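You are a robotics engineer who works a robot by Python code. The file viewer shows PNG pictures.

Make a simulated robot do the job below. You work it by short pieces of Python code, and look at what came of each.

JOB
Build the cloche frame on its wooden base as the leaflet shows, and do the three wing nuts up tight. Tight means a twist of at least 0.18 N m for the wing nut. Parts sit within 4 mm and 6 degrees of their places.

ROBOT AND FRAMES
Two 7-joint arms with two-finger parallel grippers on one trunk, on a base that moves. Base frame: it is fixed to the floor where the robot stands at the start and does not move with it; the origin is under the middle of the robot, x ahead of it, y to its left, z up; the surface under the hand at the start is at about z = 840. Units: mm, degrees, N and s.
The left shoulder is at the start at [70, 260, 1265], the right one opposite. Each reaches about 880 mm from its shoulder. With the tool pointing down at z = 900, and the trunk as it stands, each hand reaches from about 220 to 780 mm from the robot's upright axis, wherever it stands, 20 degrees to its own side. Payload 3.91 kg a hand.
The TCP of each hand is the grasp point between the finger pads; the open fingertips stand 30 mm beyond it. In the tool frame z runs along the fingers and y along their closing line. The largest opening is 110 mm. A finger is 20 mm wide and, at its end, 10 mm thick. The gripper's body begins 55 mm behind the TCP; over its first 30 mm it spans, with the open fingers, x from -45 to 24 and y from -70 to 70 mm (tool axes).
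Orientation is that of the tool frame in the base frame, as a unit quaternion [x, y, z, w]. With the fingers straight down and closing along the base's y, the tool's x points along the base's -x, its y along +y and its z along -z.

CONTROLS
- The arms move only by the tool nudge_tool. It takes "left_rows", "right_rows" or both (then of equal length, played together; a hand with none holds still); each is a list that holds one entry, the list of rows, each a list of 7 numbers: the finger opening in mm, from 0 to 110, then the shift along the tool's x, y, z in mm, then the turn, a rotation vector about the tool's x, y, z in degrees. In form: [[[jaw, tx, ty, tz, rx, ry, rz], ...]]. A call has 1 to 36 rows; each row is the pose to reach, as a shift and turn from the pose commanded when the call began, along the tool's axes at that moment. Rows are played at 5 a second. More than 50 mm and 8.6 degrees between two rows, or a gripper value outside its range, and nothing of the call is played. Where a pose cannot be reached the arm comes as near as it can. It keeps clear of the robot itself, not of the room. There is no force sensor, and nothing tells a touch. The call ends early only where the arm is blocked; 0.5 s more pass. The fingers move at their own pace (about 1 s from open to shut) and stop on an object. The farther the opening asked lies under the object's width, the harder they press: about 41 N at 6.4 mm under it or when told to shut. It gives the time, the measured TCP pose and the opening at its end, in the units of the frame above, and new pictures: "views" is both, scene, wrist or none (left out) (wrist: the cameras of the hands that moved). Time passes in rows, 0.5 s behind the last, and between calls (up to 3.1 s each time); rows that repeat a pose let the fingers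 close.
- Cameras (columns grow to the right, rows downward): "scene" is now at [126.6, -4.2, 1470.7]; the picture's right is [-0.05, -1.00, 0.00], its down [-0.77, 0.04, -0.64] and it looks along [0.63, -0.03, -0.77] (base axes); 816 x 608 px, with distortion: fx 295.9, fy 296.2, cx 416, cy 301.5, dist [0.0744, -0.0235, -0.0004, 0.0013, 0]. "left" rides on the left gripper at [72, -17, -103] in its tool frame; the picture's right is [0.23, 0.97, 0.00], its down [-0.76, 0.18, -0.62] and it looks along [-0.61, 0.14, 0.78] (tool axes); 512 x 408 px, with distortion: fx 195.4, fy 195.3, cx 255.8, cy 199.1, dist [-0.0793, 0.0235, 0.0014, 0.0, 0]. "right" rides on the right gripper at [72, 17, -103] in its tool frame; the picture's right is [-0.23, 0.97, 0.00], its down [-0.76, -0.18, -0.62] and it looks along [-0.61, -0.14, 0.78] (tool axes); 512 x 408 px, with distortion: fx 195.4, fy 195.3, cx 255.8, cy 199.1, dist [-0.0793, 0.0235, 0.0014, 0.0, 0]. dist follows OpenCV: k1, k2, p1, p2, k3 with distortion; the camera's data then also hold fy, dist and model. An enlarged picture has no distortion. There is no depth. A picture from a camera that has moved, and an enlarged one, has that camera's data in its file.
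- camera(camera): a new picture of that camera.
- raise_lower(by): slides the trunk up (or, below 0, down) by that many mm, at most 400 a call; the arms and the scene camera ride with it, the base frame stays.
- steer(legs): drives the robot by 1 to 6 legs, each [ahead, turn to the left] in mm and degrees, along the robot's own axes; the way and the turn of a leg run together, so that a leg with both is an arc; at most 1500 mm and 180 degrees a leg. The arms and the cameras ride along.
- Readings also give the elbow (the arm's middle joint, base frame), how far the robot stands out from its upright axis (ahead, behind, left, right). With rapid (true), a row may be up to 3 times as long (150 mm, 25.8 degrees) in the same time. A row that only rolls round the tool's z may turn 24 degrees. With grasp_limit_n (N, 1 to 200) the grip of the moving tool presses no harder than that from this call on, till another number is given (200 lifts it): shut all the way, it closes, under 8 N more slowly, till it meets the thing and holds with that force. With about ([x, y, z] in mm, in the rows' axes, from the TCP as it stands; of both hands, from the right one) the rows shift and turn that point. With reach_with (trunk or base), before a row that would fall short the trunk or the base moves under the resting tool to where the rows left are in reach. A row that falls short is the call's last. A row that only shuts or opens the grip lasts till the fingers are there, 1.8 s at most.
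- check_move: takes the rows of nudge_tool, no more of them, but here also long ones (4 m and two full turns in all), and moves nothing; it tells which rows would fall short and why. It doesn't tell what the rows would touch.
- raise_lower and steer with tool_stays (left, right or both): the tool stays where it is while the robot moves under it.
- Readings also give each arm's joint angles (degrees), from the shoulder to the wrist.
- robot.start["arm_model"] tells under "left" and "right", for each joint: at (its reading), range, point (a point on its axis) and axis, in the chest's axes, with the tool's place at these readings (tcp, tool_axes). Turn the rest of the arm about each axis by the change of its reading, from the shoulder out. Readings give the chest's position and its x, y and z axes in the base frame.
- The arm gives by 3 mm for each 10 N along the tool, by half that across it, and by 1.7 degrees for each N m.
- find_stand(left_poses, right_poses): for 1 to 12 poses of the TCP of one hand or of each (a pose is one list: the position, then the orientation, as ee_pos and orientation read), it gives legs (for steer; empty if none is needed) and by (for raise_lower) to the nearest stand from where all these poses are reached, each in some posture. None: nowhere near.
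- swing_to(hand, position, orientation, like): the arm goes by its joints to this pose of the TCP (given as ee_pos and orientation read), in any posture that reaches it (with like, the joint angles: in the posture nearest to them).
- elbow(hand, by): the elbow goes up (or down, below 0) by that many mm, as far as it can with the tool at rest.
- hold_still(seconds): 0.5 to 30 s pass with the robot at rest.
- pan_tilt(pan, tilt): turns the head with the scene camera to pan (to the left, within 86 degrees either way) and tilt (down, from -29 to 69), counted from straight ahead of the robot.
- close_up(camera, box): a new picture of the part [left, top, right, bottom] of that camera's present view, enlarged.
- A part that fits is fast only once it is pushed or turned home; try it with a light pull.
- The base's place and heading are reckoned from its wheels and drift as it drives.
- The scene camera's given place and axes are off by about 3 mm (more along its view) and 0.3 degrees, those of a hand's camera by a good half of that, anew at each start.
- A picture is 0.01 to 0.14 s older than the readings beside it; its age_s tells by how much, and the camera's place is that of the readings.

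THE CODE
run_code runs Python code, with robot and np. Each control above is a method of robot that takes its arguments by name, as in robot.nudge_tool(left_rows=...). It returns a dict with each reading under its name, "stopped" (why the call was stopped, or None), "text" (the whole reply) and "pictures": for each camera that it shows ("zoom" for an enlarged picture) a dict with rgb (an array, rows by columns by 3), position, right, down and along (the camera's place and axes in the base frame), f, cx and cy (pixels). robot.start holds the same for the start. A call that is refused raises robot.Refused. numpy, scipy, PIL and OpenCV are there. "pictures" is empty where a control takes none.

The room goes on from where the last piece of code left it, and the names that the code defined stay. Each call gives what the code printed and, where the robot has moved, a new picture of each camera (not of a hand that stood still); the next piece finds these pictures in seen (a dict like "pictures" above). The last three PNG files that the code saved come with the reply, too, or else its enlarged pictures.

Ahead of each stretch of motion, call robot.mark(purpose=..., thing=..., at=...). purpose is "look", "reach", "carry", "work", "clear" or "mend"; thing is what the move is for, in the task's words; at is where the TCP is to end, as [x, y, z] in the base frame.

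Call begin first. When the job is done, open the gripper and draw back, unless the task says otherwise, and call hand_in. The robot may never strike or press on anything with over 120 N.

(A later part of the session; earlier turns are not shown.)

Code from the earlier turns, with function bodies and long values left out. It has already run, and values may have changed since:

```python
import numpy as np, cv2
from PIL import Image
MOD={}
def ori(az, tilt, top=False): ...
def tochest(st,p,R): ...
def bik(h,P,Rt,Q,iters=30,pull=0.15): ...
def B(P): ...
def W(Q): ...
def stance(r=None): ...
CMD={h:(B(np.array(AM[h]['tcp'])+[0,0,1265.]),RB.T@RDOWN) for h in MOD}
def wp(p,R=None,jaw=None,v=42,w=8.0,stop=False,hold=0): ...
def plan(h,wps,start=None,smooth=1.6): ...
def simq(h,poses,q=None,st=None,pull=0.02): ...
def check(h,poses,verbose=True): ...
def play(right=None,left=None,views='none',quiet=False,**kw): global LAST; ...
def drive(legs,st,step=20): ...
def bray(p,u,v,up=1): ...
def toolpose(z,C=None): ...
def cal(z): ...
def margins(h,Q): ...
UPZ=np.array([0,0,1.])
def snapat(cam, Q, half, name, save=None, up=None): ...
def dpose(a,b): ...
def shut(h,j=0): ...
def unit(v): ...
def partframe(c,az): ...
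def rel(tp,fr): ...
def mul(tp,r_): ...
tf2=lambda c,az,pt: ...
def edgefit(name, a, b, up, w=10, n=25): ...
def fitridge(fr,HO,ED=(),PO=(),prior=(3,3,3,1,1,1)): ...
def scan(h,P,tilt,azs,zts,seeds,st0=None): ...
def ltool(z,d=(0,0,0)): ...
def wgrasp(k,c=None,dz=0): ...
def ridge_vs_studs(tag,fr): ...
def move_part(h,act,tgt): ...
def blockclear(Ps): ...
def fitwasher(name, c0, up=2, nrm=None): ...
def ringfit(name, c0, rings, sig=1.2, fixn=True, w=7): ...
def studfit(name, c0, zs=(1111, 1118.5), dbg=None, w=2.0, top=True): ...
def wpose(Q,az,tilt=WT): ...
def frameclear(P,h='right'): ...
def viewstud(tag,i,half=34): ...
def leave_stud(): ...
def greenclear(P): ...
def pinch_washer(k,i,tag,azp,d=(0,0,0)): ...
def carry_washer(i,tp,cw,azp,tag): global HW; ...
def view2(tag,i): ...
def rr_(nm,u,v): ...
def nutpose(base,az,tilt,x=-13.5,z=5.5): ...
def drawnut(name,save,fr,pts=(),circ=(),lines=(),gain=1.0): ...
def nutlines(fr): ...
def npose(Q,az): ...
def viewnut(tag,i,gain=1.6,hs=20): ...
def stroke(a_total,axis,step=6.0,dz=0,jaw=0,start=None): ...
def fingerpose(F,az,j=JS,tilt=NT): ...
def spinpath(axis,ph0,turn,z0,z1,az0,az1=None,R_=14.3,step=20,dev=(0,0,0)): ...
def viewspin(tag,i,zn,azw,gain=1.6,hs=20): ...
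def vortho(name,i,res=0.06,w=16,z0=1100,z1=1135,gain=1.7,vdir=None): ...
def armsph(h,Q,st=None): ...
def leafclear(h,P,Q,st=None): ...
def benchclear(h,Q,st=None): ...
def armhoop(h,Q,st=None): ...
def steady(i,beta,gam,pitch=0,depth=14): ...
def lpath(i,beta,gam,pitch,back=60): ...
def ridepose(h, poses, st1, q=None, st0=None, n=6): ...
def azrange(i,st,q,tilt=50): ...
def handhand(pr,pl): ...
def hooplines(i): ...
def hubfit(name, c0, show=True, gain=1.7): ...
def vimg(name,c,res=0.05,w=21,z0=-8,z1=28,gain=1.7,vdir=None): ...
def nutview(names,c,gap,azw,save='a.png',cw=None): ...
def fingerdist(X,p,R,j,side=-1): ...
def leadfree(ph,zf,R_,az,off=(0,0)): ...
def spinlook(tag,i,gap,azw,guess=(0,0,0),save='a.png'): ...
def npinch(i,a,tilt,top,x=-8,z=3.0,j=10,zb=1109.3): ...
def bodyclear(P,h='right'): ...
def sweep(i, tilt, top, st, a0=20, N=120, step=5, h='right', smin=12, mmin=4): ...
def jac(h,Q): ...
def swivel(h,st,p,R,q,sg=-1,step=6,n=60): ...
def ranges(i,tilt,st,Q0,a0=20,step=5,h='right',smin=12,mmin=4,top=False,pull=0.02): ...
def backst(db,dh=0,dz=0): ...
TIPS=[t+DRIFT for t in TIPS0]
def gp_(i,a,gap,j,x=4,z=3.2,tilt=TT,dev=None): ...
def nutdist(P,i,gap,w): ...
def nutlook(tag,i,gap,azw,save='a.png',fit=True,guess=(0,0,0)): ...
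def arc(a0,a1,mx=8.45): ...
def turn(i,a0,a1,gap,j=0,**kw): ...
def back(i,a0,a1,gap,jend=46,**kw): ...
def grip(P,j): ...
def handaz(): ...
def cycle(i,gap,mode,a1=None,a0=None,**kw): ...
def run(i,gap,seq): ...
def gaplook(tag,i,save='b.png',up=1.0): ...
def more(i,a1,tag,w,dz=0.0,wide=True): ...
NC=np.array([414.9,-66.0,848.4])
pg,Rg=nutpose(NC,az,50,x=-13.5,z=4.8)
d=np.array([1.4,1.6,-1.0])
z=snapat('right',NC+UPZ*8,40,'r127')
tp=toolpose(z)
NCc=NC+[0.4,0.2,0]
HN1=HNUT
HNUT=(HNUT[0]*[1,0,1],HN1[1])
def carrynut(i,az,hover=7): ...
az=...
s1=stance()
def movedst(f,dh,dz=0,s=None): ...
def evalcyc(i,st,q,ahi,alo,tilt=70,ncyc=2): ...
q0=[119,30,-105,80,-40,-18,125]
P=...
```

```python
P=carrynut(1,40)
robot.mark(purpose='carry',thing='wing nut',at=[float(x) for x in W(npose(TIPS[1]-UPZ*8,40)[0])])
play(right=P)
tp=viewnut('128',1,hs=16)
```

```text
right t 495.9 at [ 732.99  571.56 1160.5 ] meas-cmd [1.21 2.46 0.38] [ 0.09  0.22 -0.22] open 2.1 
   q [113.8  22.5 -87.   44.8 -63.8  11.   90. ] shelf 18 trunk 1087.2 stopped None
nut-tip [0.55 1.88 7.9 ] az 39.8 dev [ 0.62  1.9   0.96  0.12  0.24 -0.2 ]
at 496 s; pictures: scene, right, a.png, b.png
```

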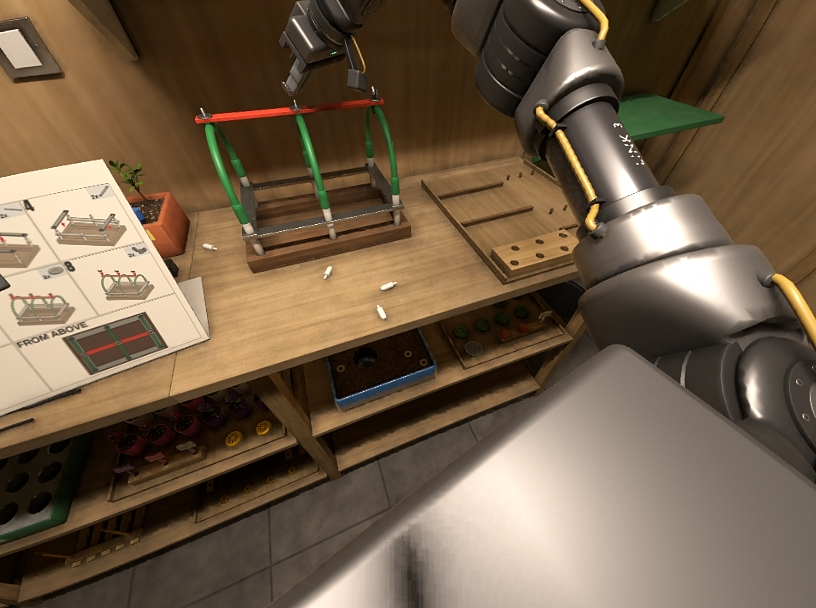

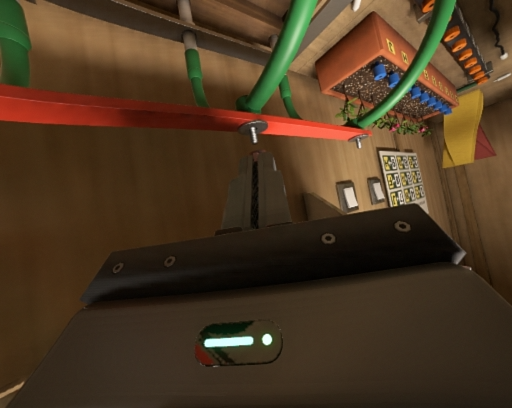

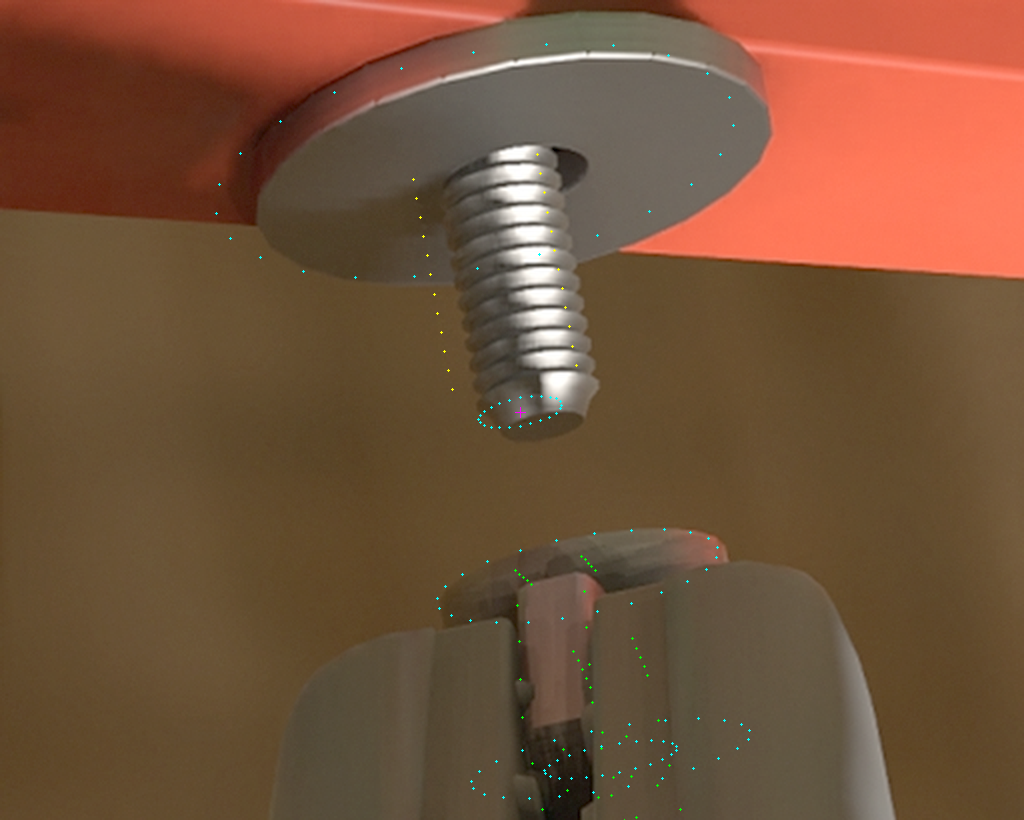

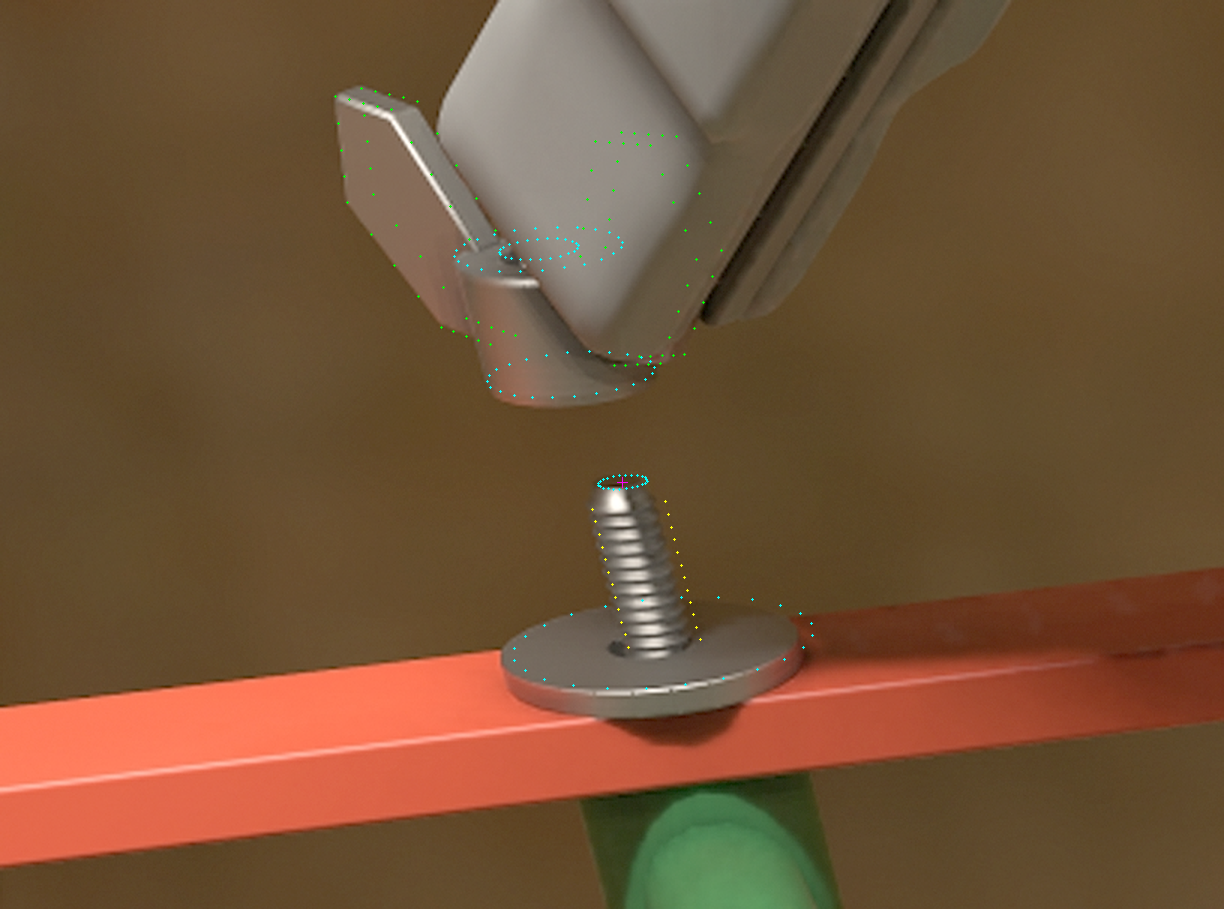

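```python
def tiprel(tag,uvr,uvs,nut_shift_px=(0,0)):
    r=cal('r'+tag); s=cal('s'+tag)
    o1,d1=bray(r,*uvr,r['up']); o2,d2=bray(s,uvs[0]-nut_shift_px[0],uvs[1]-nut_shift_px[1],s['up'])
    A=np.array([d1[:2],-d2[:2]]).T; t=np.linalg.solve(A,(o2-o1)[:2]); return o1+d1*t[0],(o2+d2*t[1])[2]
T,z2=tiprel('128',(542,425),(620,486),(0,7)); fr=mul(tp,HNUT); print(T.round(2),z2.round(2),'nut-tip',(fr[0]-T).round(2),'dev',dpose(tp,CMD['right']).round(2))
TIPS[1]=np.r_[T[:2],1121.0]; ZT=T[2]
p,R=CMD['right']; dlt=np.r_[(T-fr[0])[:2],T[2]+1.6-fr[0][2]]; print(dlt)
P=plan('right',[wp(p+dlt*[1,1,.55],v=4),wp(p+dlt,v=4)])
play(right=P); tp=viewnut('129',1,hs=16)
```

```text
[ 754.25  589.26 1122.13] 1121.54 nut-tip [1.84 1.66 6.76] dev [ 0.62  1.9   0.96  0.12  0.24 -0.2 ]
[-1.84 -1.66 -5.16]
right t 496.8 at [ 730.56  569.53 1154.  ] meas-cmd [ 0.62  2.09 -0.96] [ 0.14  0.24 -0.32] open 2.1 
   q [113.1  23.8 -86.2  47.3 -63.6   9.8  90.7] shelf 21 trunk 1087.2 stopped None
nut-tip [-0.24 -0.2   2.02] az 39.8 dev [ 0.33  1.74  0.23  0.08  0.19 -0.23]
at 497 s; pictures: scene, right, a.png, b.png
```

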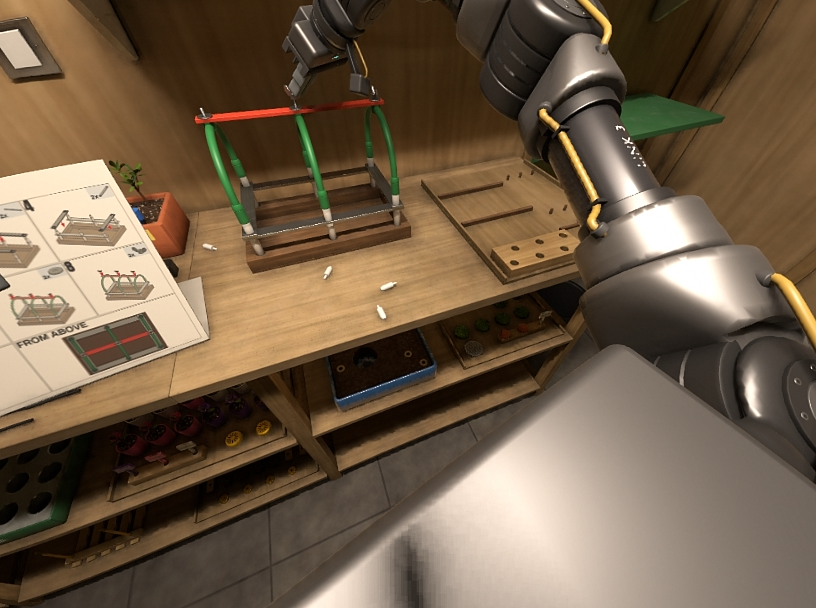

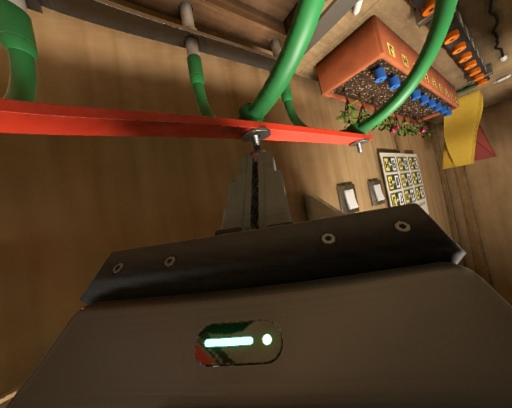

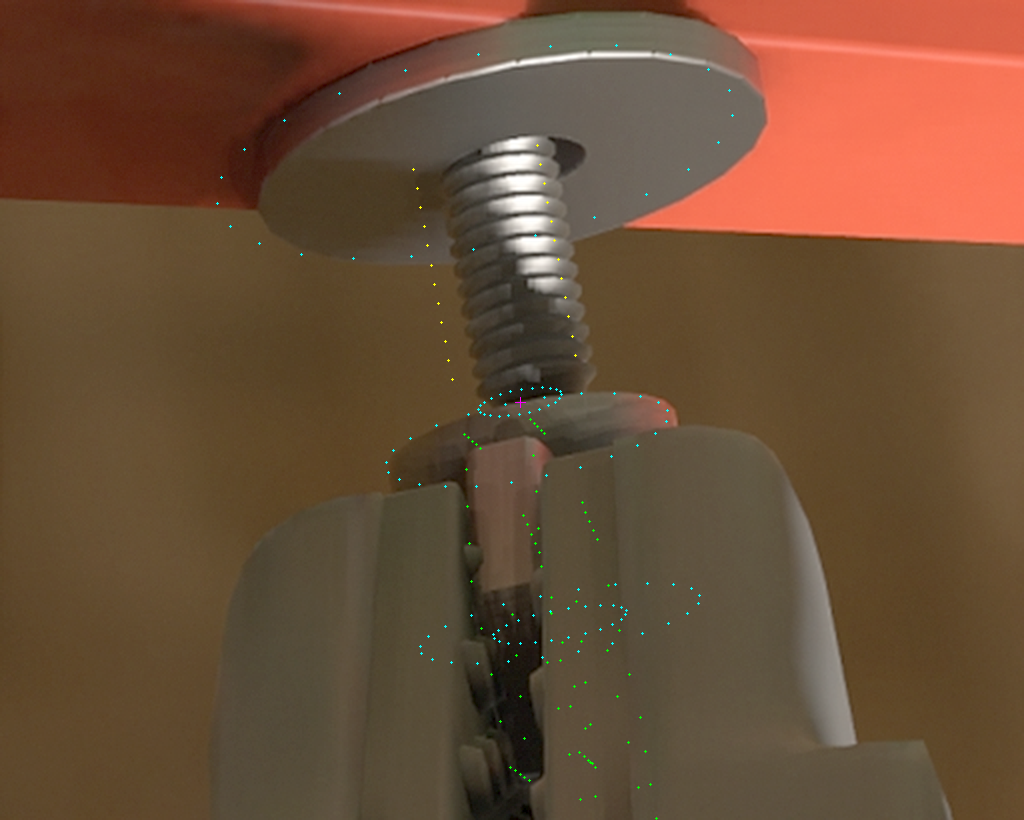

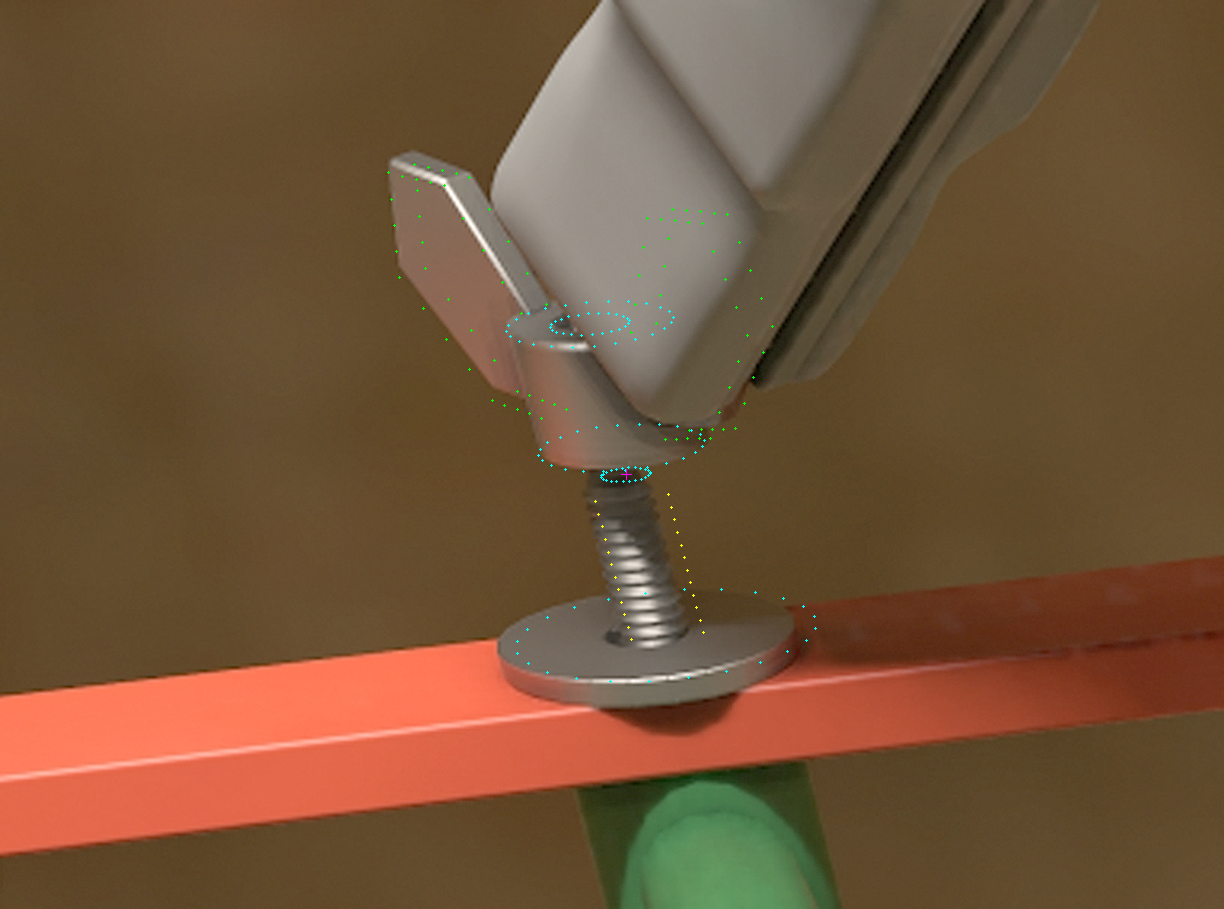

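```python
p,R=CMD['right']; fr=mul(tp,HNUT); dz=1113.0-fr[0][2]; print(dz)
TIPS[1]=TIPS[1]+[-0.3,0.6,0]
P=plan('right',[wp(p+[-0.1,0.65,-0.8],v=1.2),wp(p+[-0.1,0.65,dz],v=3)]); print(len(P))
play(right=P); tp=viewnut('130',1,hs=16)
```

```text
-10.020304457569864
6
right t 498.3 at [ 729.69  569.83 1152.5 ] meas-cmd [-0.15  1.74  7.56] [ 0.67 -0.75 -0.22] open 2.1 
   q [112.   25.  -85.1  49.9 -62.3   8.1  91.5] shelf 24 trunk 1087.2 stopped None
nut-tip [ 0.04  0.5  -0.2 ] az 39.8 dev [-0.09  2.02  7.42  0.71 -0.75 -0.18]
at 498 s; pictures: scene, a.png, b.png
```

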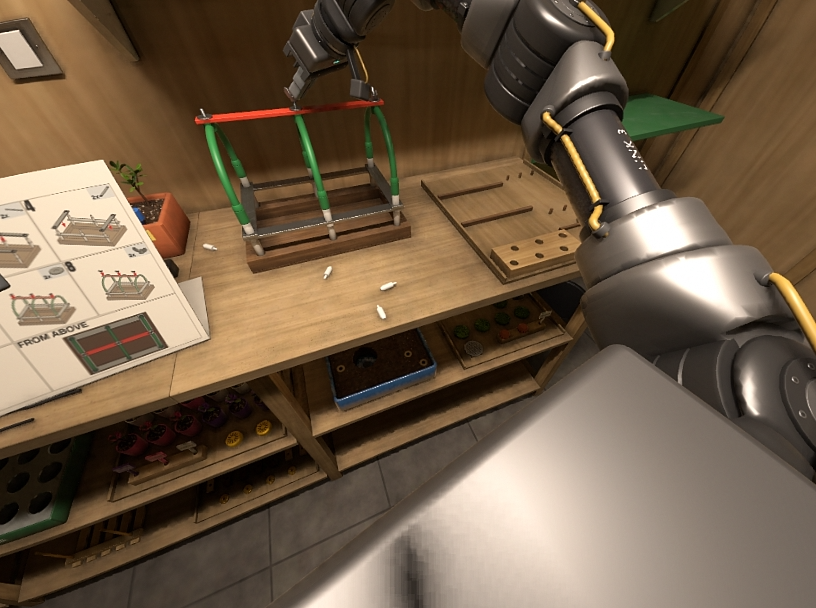

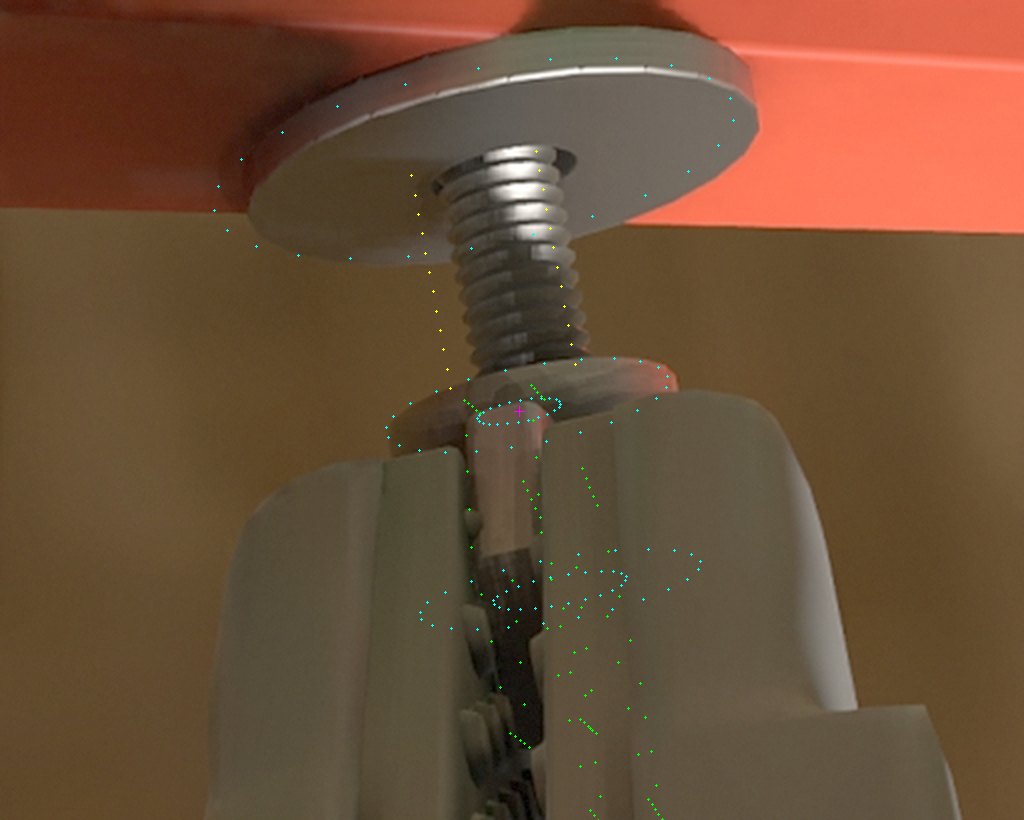

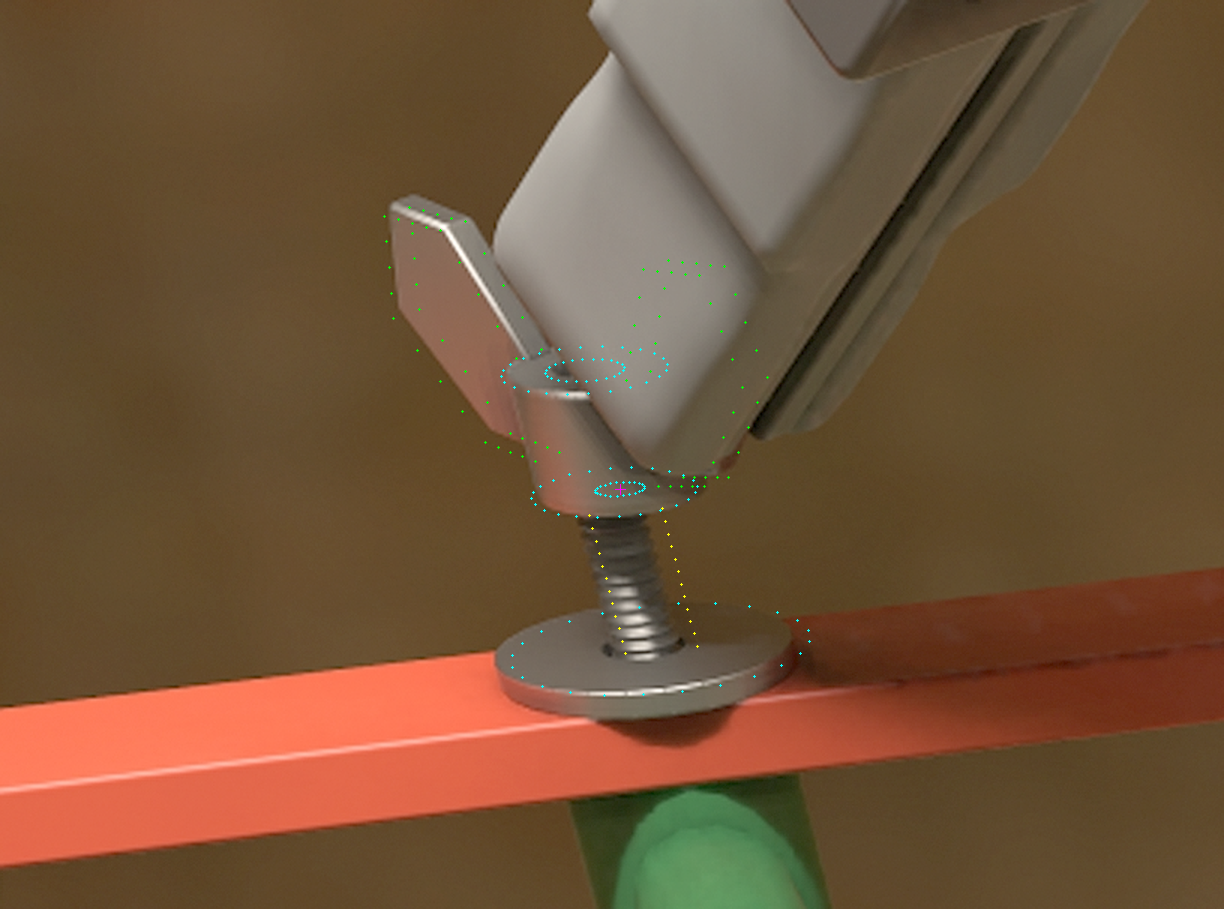

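```python
p,R=CMD['right']
robot.mark(purpose='mend',thing='wing nut',at=[float(x) for x in W(p+[0.4,0.4,10.2])])
play(right=plan('right',[wp(p+[0.4,0.4,10.2],v=5)]))
def axisview(tag,i):
    tp=viewnut(tag,i,hs=16); fr=mul(tp,HNUT); ims=[]
    for nm in('r'+tag,'s'+tag):
        im,to=vimg(nm,np.r_[fr[0][:2],1115.],res=0.03,w=12,z0=-7,z1=16,gain=1.8)
        for x in(-6.8,-3,0,3,6.8): im[::8,int(round((12-x)/.03))]=(0,255,0)
        ims.append(im)
    Image.fromarray(np.hstack(ims)).save('c.png'); return tp
tp=axisview('131',1)
```

```text
right t 499.5 at [ 731.73  570.1  1155.7 ] meas-cmd [1.49 1.61 0.56] [ 0.09  0.22 -0.22] open 2.1 
   q [113.1  23.5 -86.   46.6 -63.8   9.8  90.4] shelf 20 trunk 1085.8 stopped None
nut-tip [ 1.14 -0.36  2.38] az 39.8 dev [ 1.12  1.09  0.39  0.14  0.19 -0.24]
at 500 s; pictures: scene, right, a.png, b.png, c.png
```

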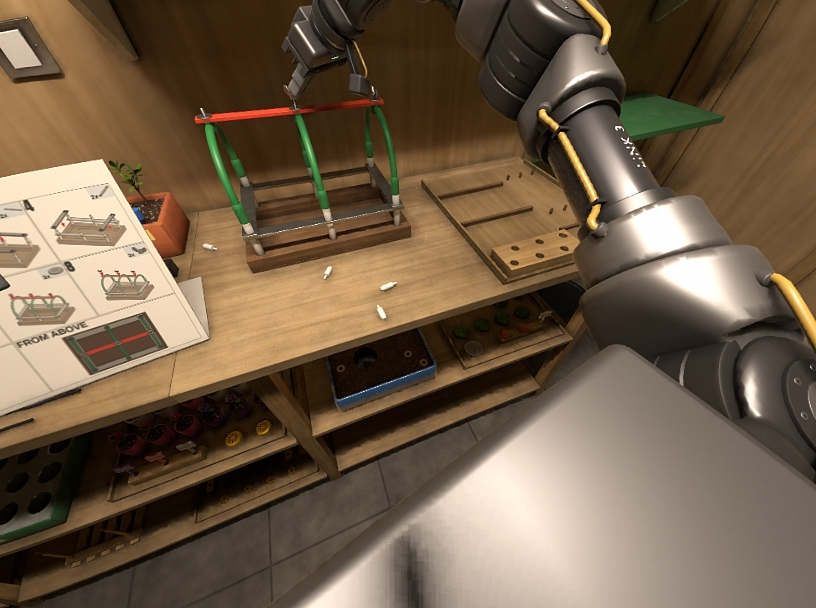

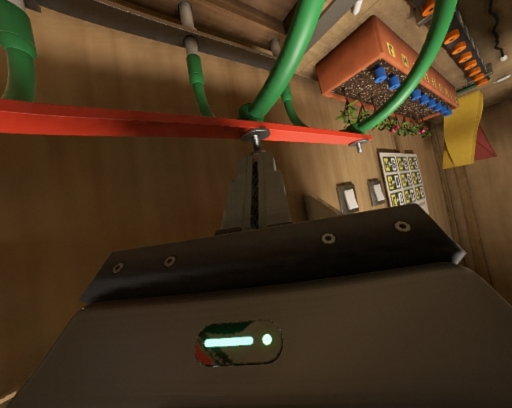

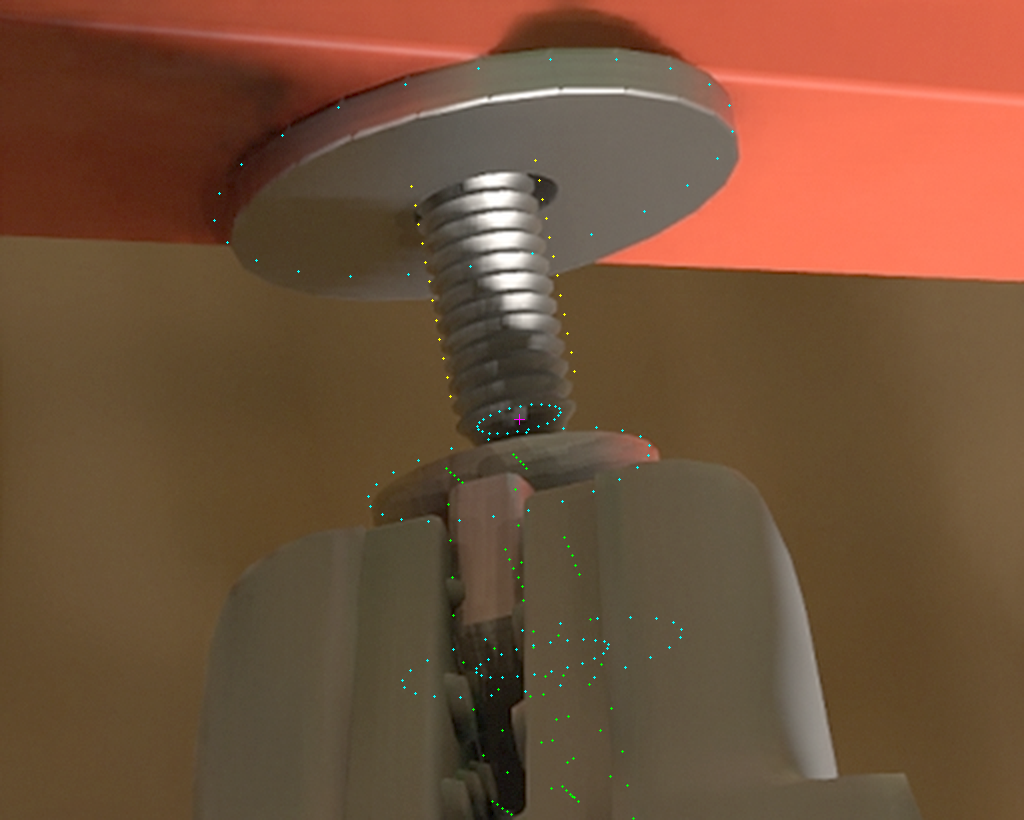

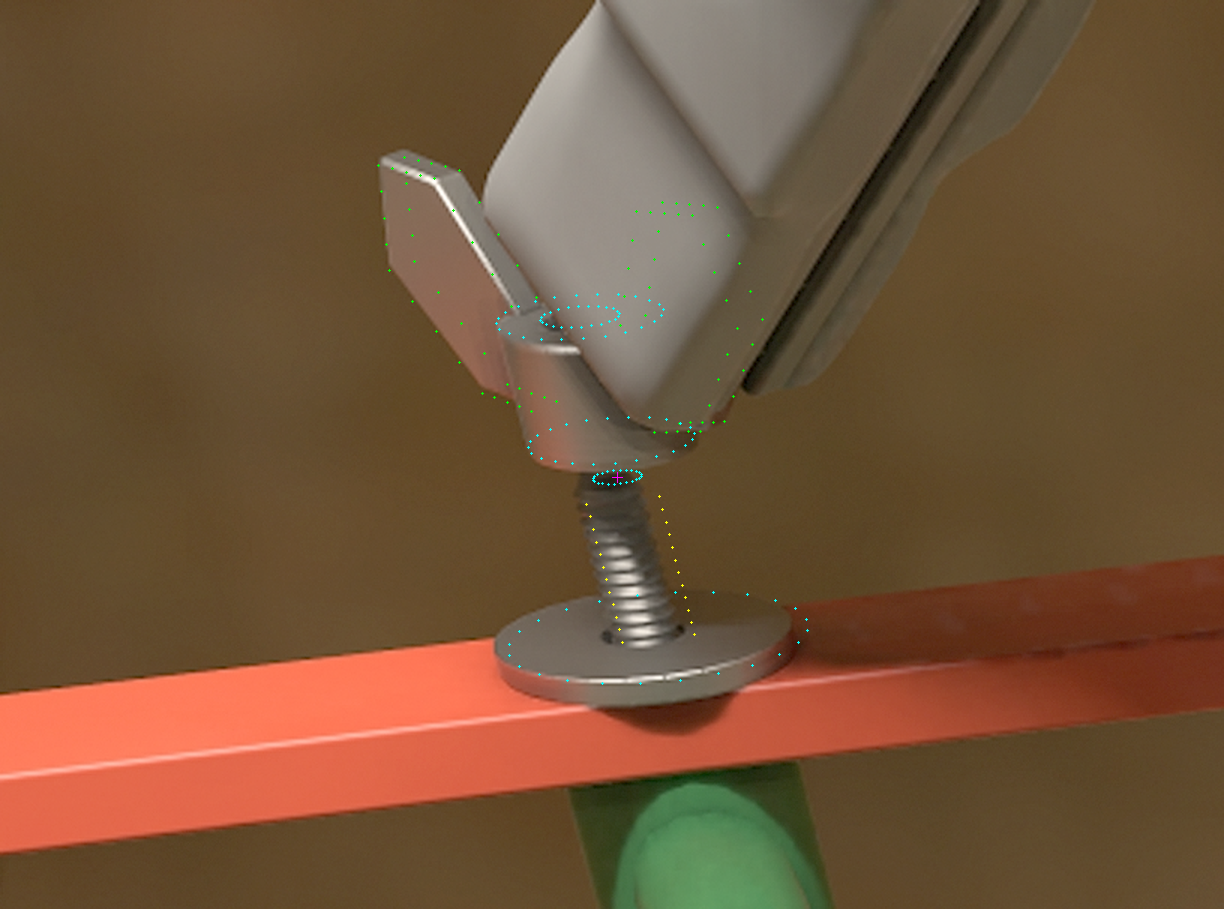

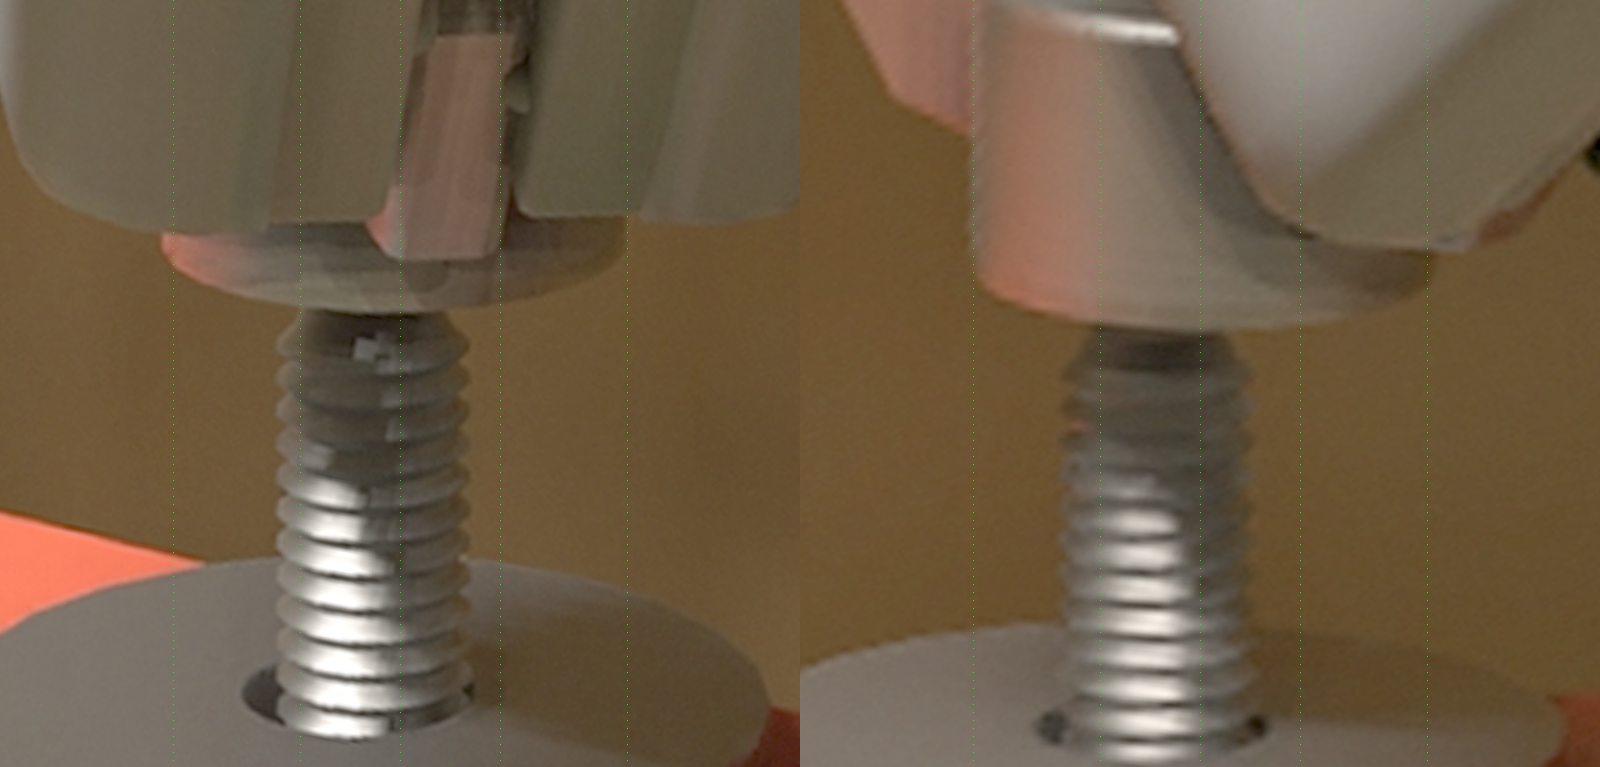

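```python
p,R=CMD['right']; play(right=plan('right',[wp(p+[0.95,1.5,0],v=2)])); tp=axisview('132',1)
import os; os.remove('a.png'); os.remove('b.png')
```

```text
right t 500.2 at [ 731.87  571.66 1155.5 ] meas-cmd [0.68 1.66 0.36] [ 0.09  0.22 -0.22] open 2.1 
   q [113.1  23.2 -86.1  46.3 -63.7   9.9  90.3] shelf 19 trunk 1085.8 stopped None
nut-tip [2.02 1.49 2.37] az 39.8 dev [ 1.06  1.44  0.39  0.11  0.19 -0.18]
at 500 s; pictures: scene, c.png
```

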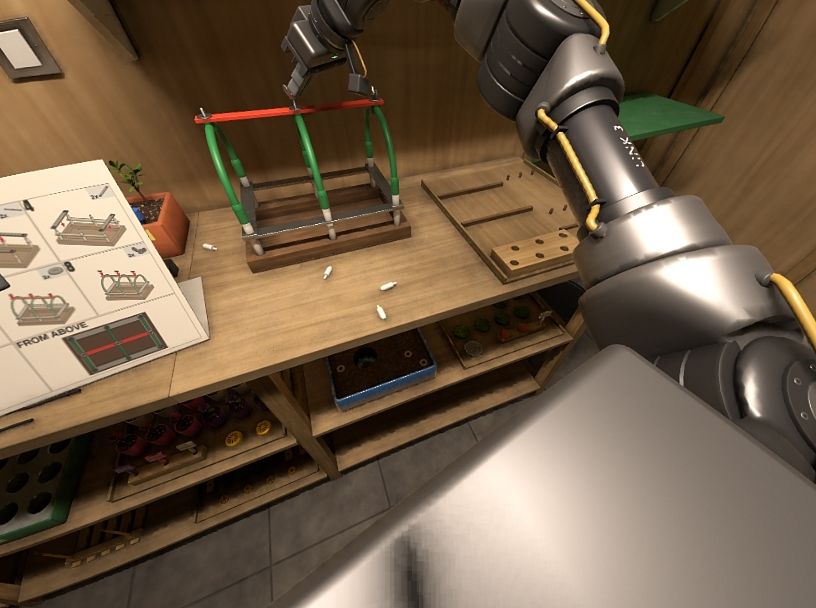

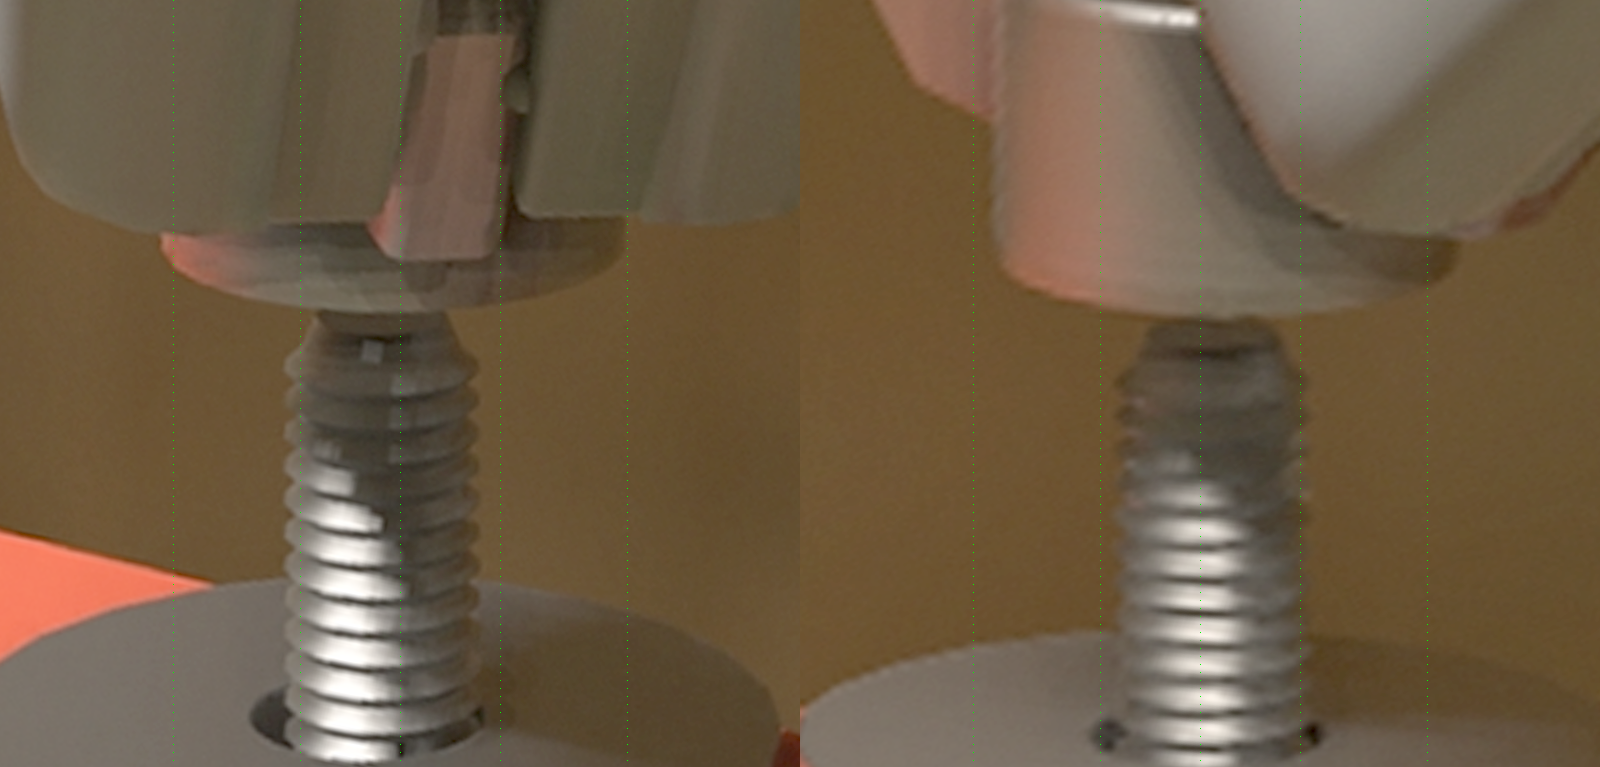

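```python
p,R=CMD['right']; robot.mark(purpose='carry',thing='wing nut',at=[float(x) for x in W(p-UPZ*10)])
play(right=plan('right',[wp(p+[0.5,0.3,-0.8],v=1.5),wp(p+[0.5,0.3,-4.5],v=2)])); tp=axisview('133',1); os.remove('a.png'); os.remove('b.png')
```

```text
right t 501.2 at [ 733.57  570.07 1152.5 ] meas-cmd [ 1.88 -0.23  1.86] [ 0.18  0.27 -0.17] open 2.1 
   q [112.7  23.3 -86.   46.4 -63.4   9.7  90.2] shelf 19 trunk 1085.8 stopped None
nut-tip [ 2.8   1.01 -0.72] az 39.9 dev [ 1.35  0.61  1.77  0.18  0.17 -0.15]
at 501 s; pictures: scene, c.png
```

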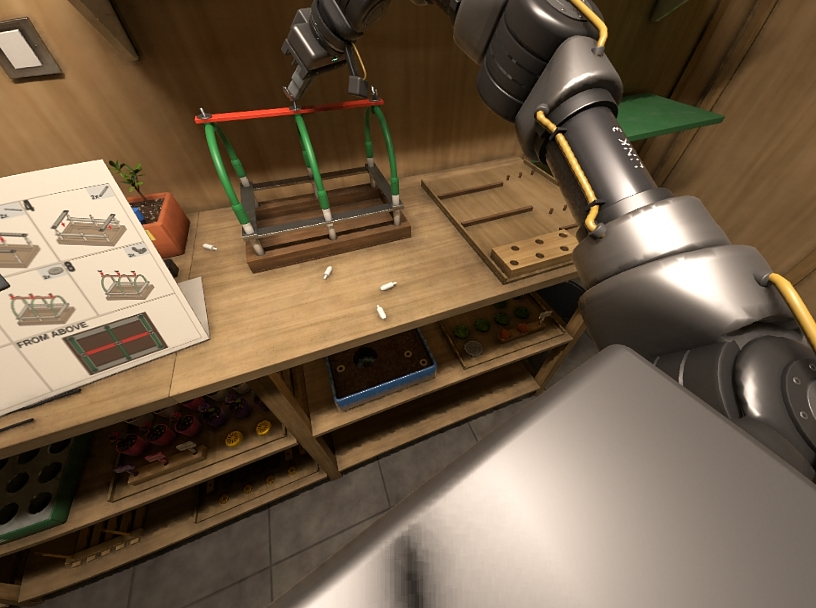

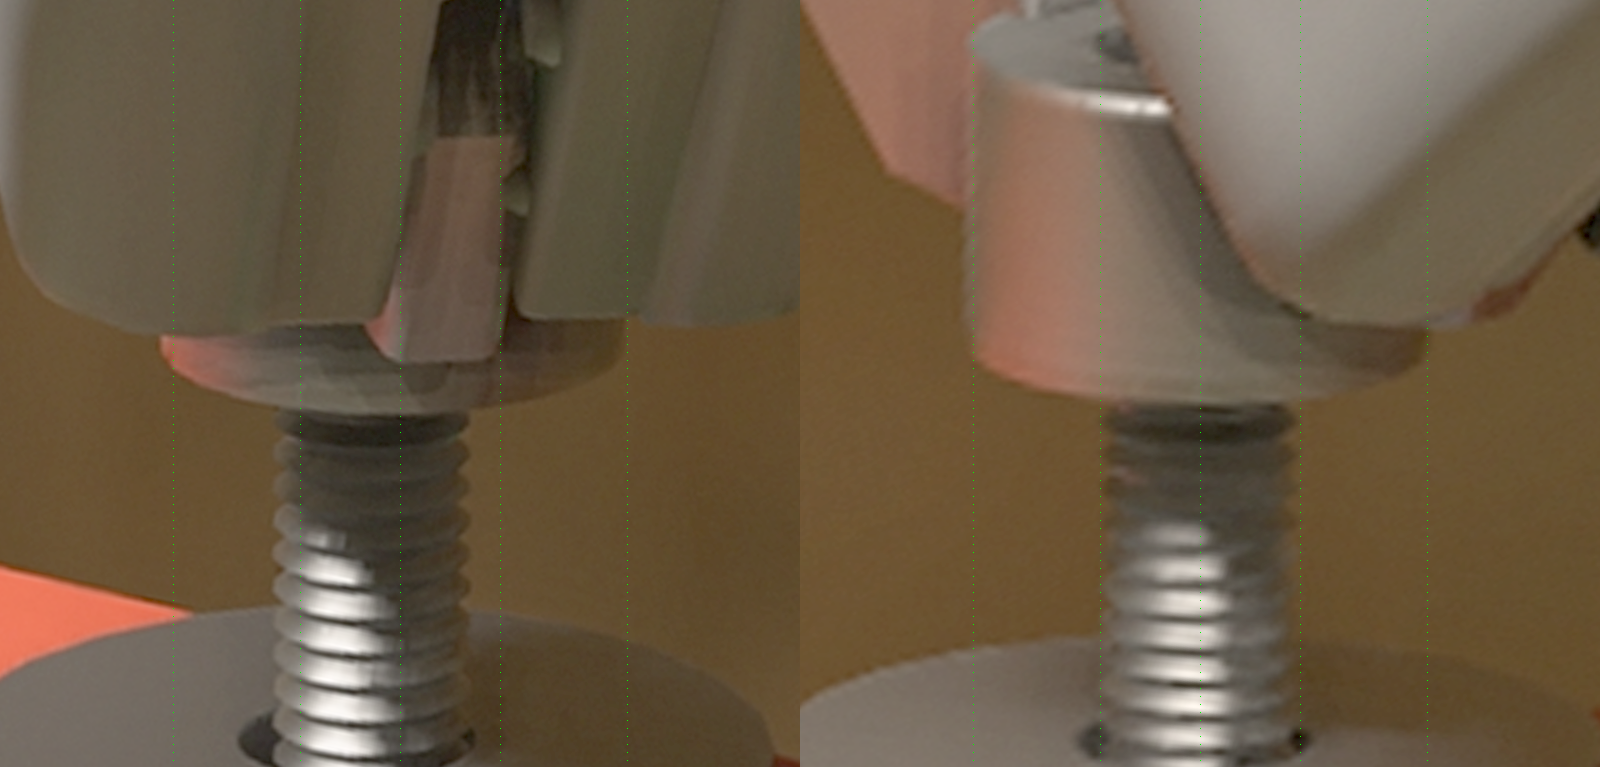

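```python
def alignview(tag,i):
    tp=axisview(tag,i); os.remove('a.png'); os.remove('b.png'); return tp
def offs(hl,sl,tag):
    # stud left of the hole by hl mm in the hand view and sl mm in the scene view
    V=[unit(np.cross(UPZ,TIPS[1 if tag is None else tag[1]]-B(cal(c+tag[0])['position'])))[:2] for c in 'rs']; return np.linalg.solve(np.array(V),[hl,sl])
print(offs(0.66,0,('133',1)))
p,R=CMD['right']; play(right=plan('right',[wp(p+[0,0,2.2],v=2.5),wp(p+[-0.9,-0.2,2.6],v=2)])); tp=alignview('134',1)
```

```text
[-1.05  0.07]
right t 502.3 at [ 730.94  570.21 1155.1 ] meas-cmd [0.14 0.12 1.86] [ 0.09  0.22 -0.22] open 2.1 
   q [112.9  23.4 -85.9  46.5 -63.7   9.6  90.3] shelf 19 trunk 1085.8 stopped None
nut-tip [1.28 0.08 1.36] az 39.8 dev [ 0.71 -0.06  1.28  0.13  0.21 -0.23]
at 502 s; pictures: scene, c.png
```

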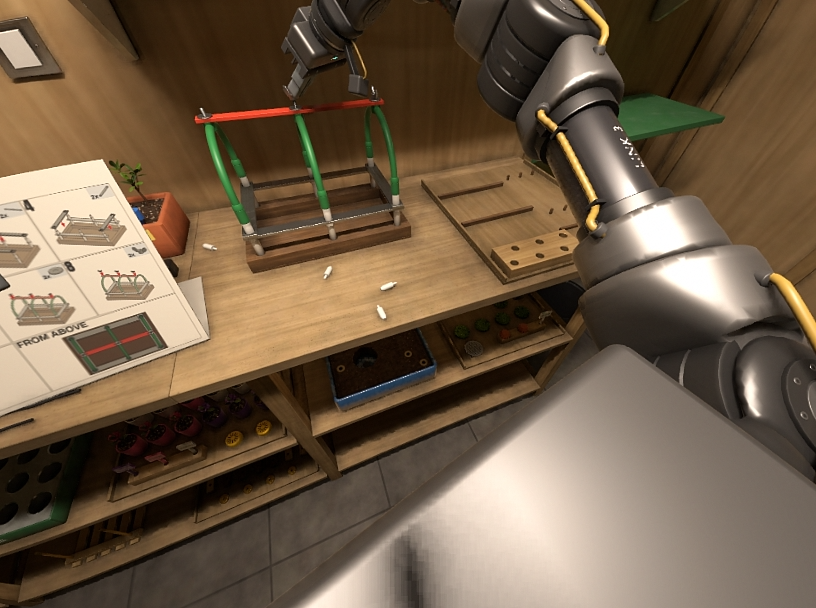

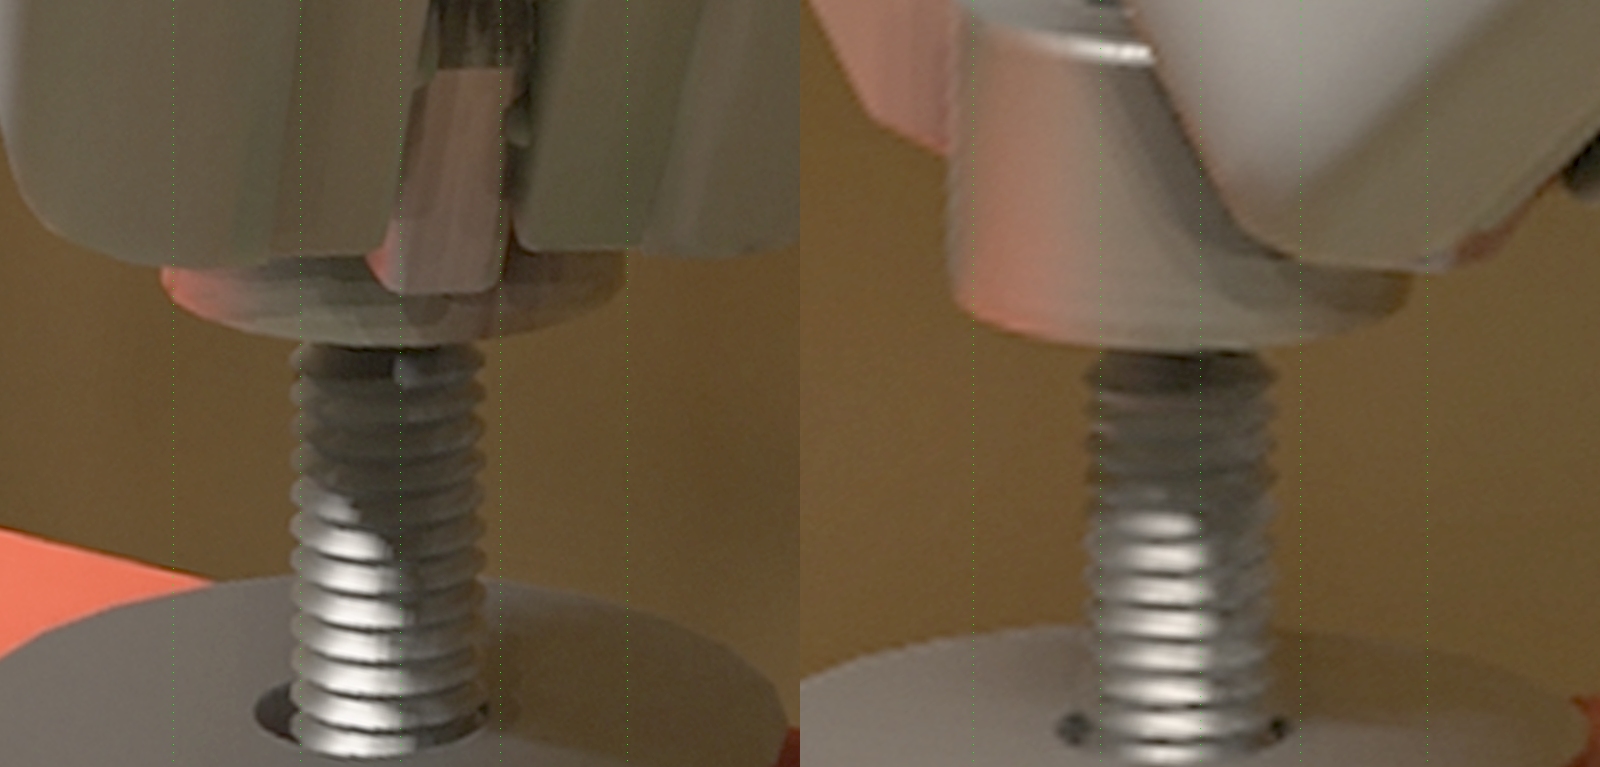

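```python
p,R=CMD['right']; play(right=plan('right',[wp(p+[0,0,-4.0],v=1.6)])); tp=alignview('135',1)
```

```text
right t 503.2 at [ 732.74  570.81 1149.5 ] meas-cmd [1.95 0.72 0.26] [ 0.09  0.22 -0.22] open 2.1 
   q [112.4  23.6 -85.7  47.2 -63.4   9.2  90.5] shelf 20 trunk 1085.8 stopped None
nut-tip [ 2.16  0.99 -3.46] az 39.8 dev [ 1.61  0.86  0.48  0.09  0.22 -0.22]
at 503 s; pictures: scene, right, c.png
```

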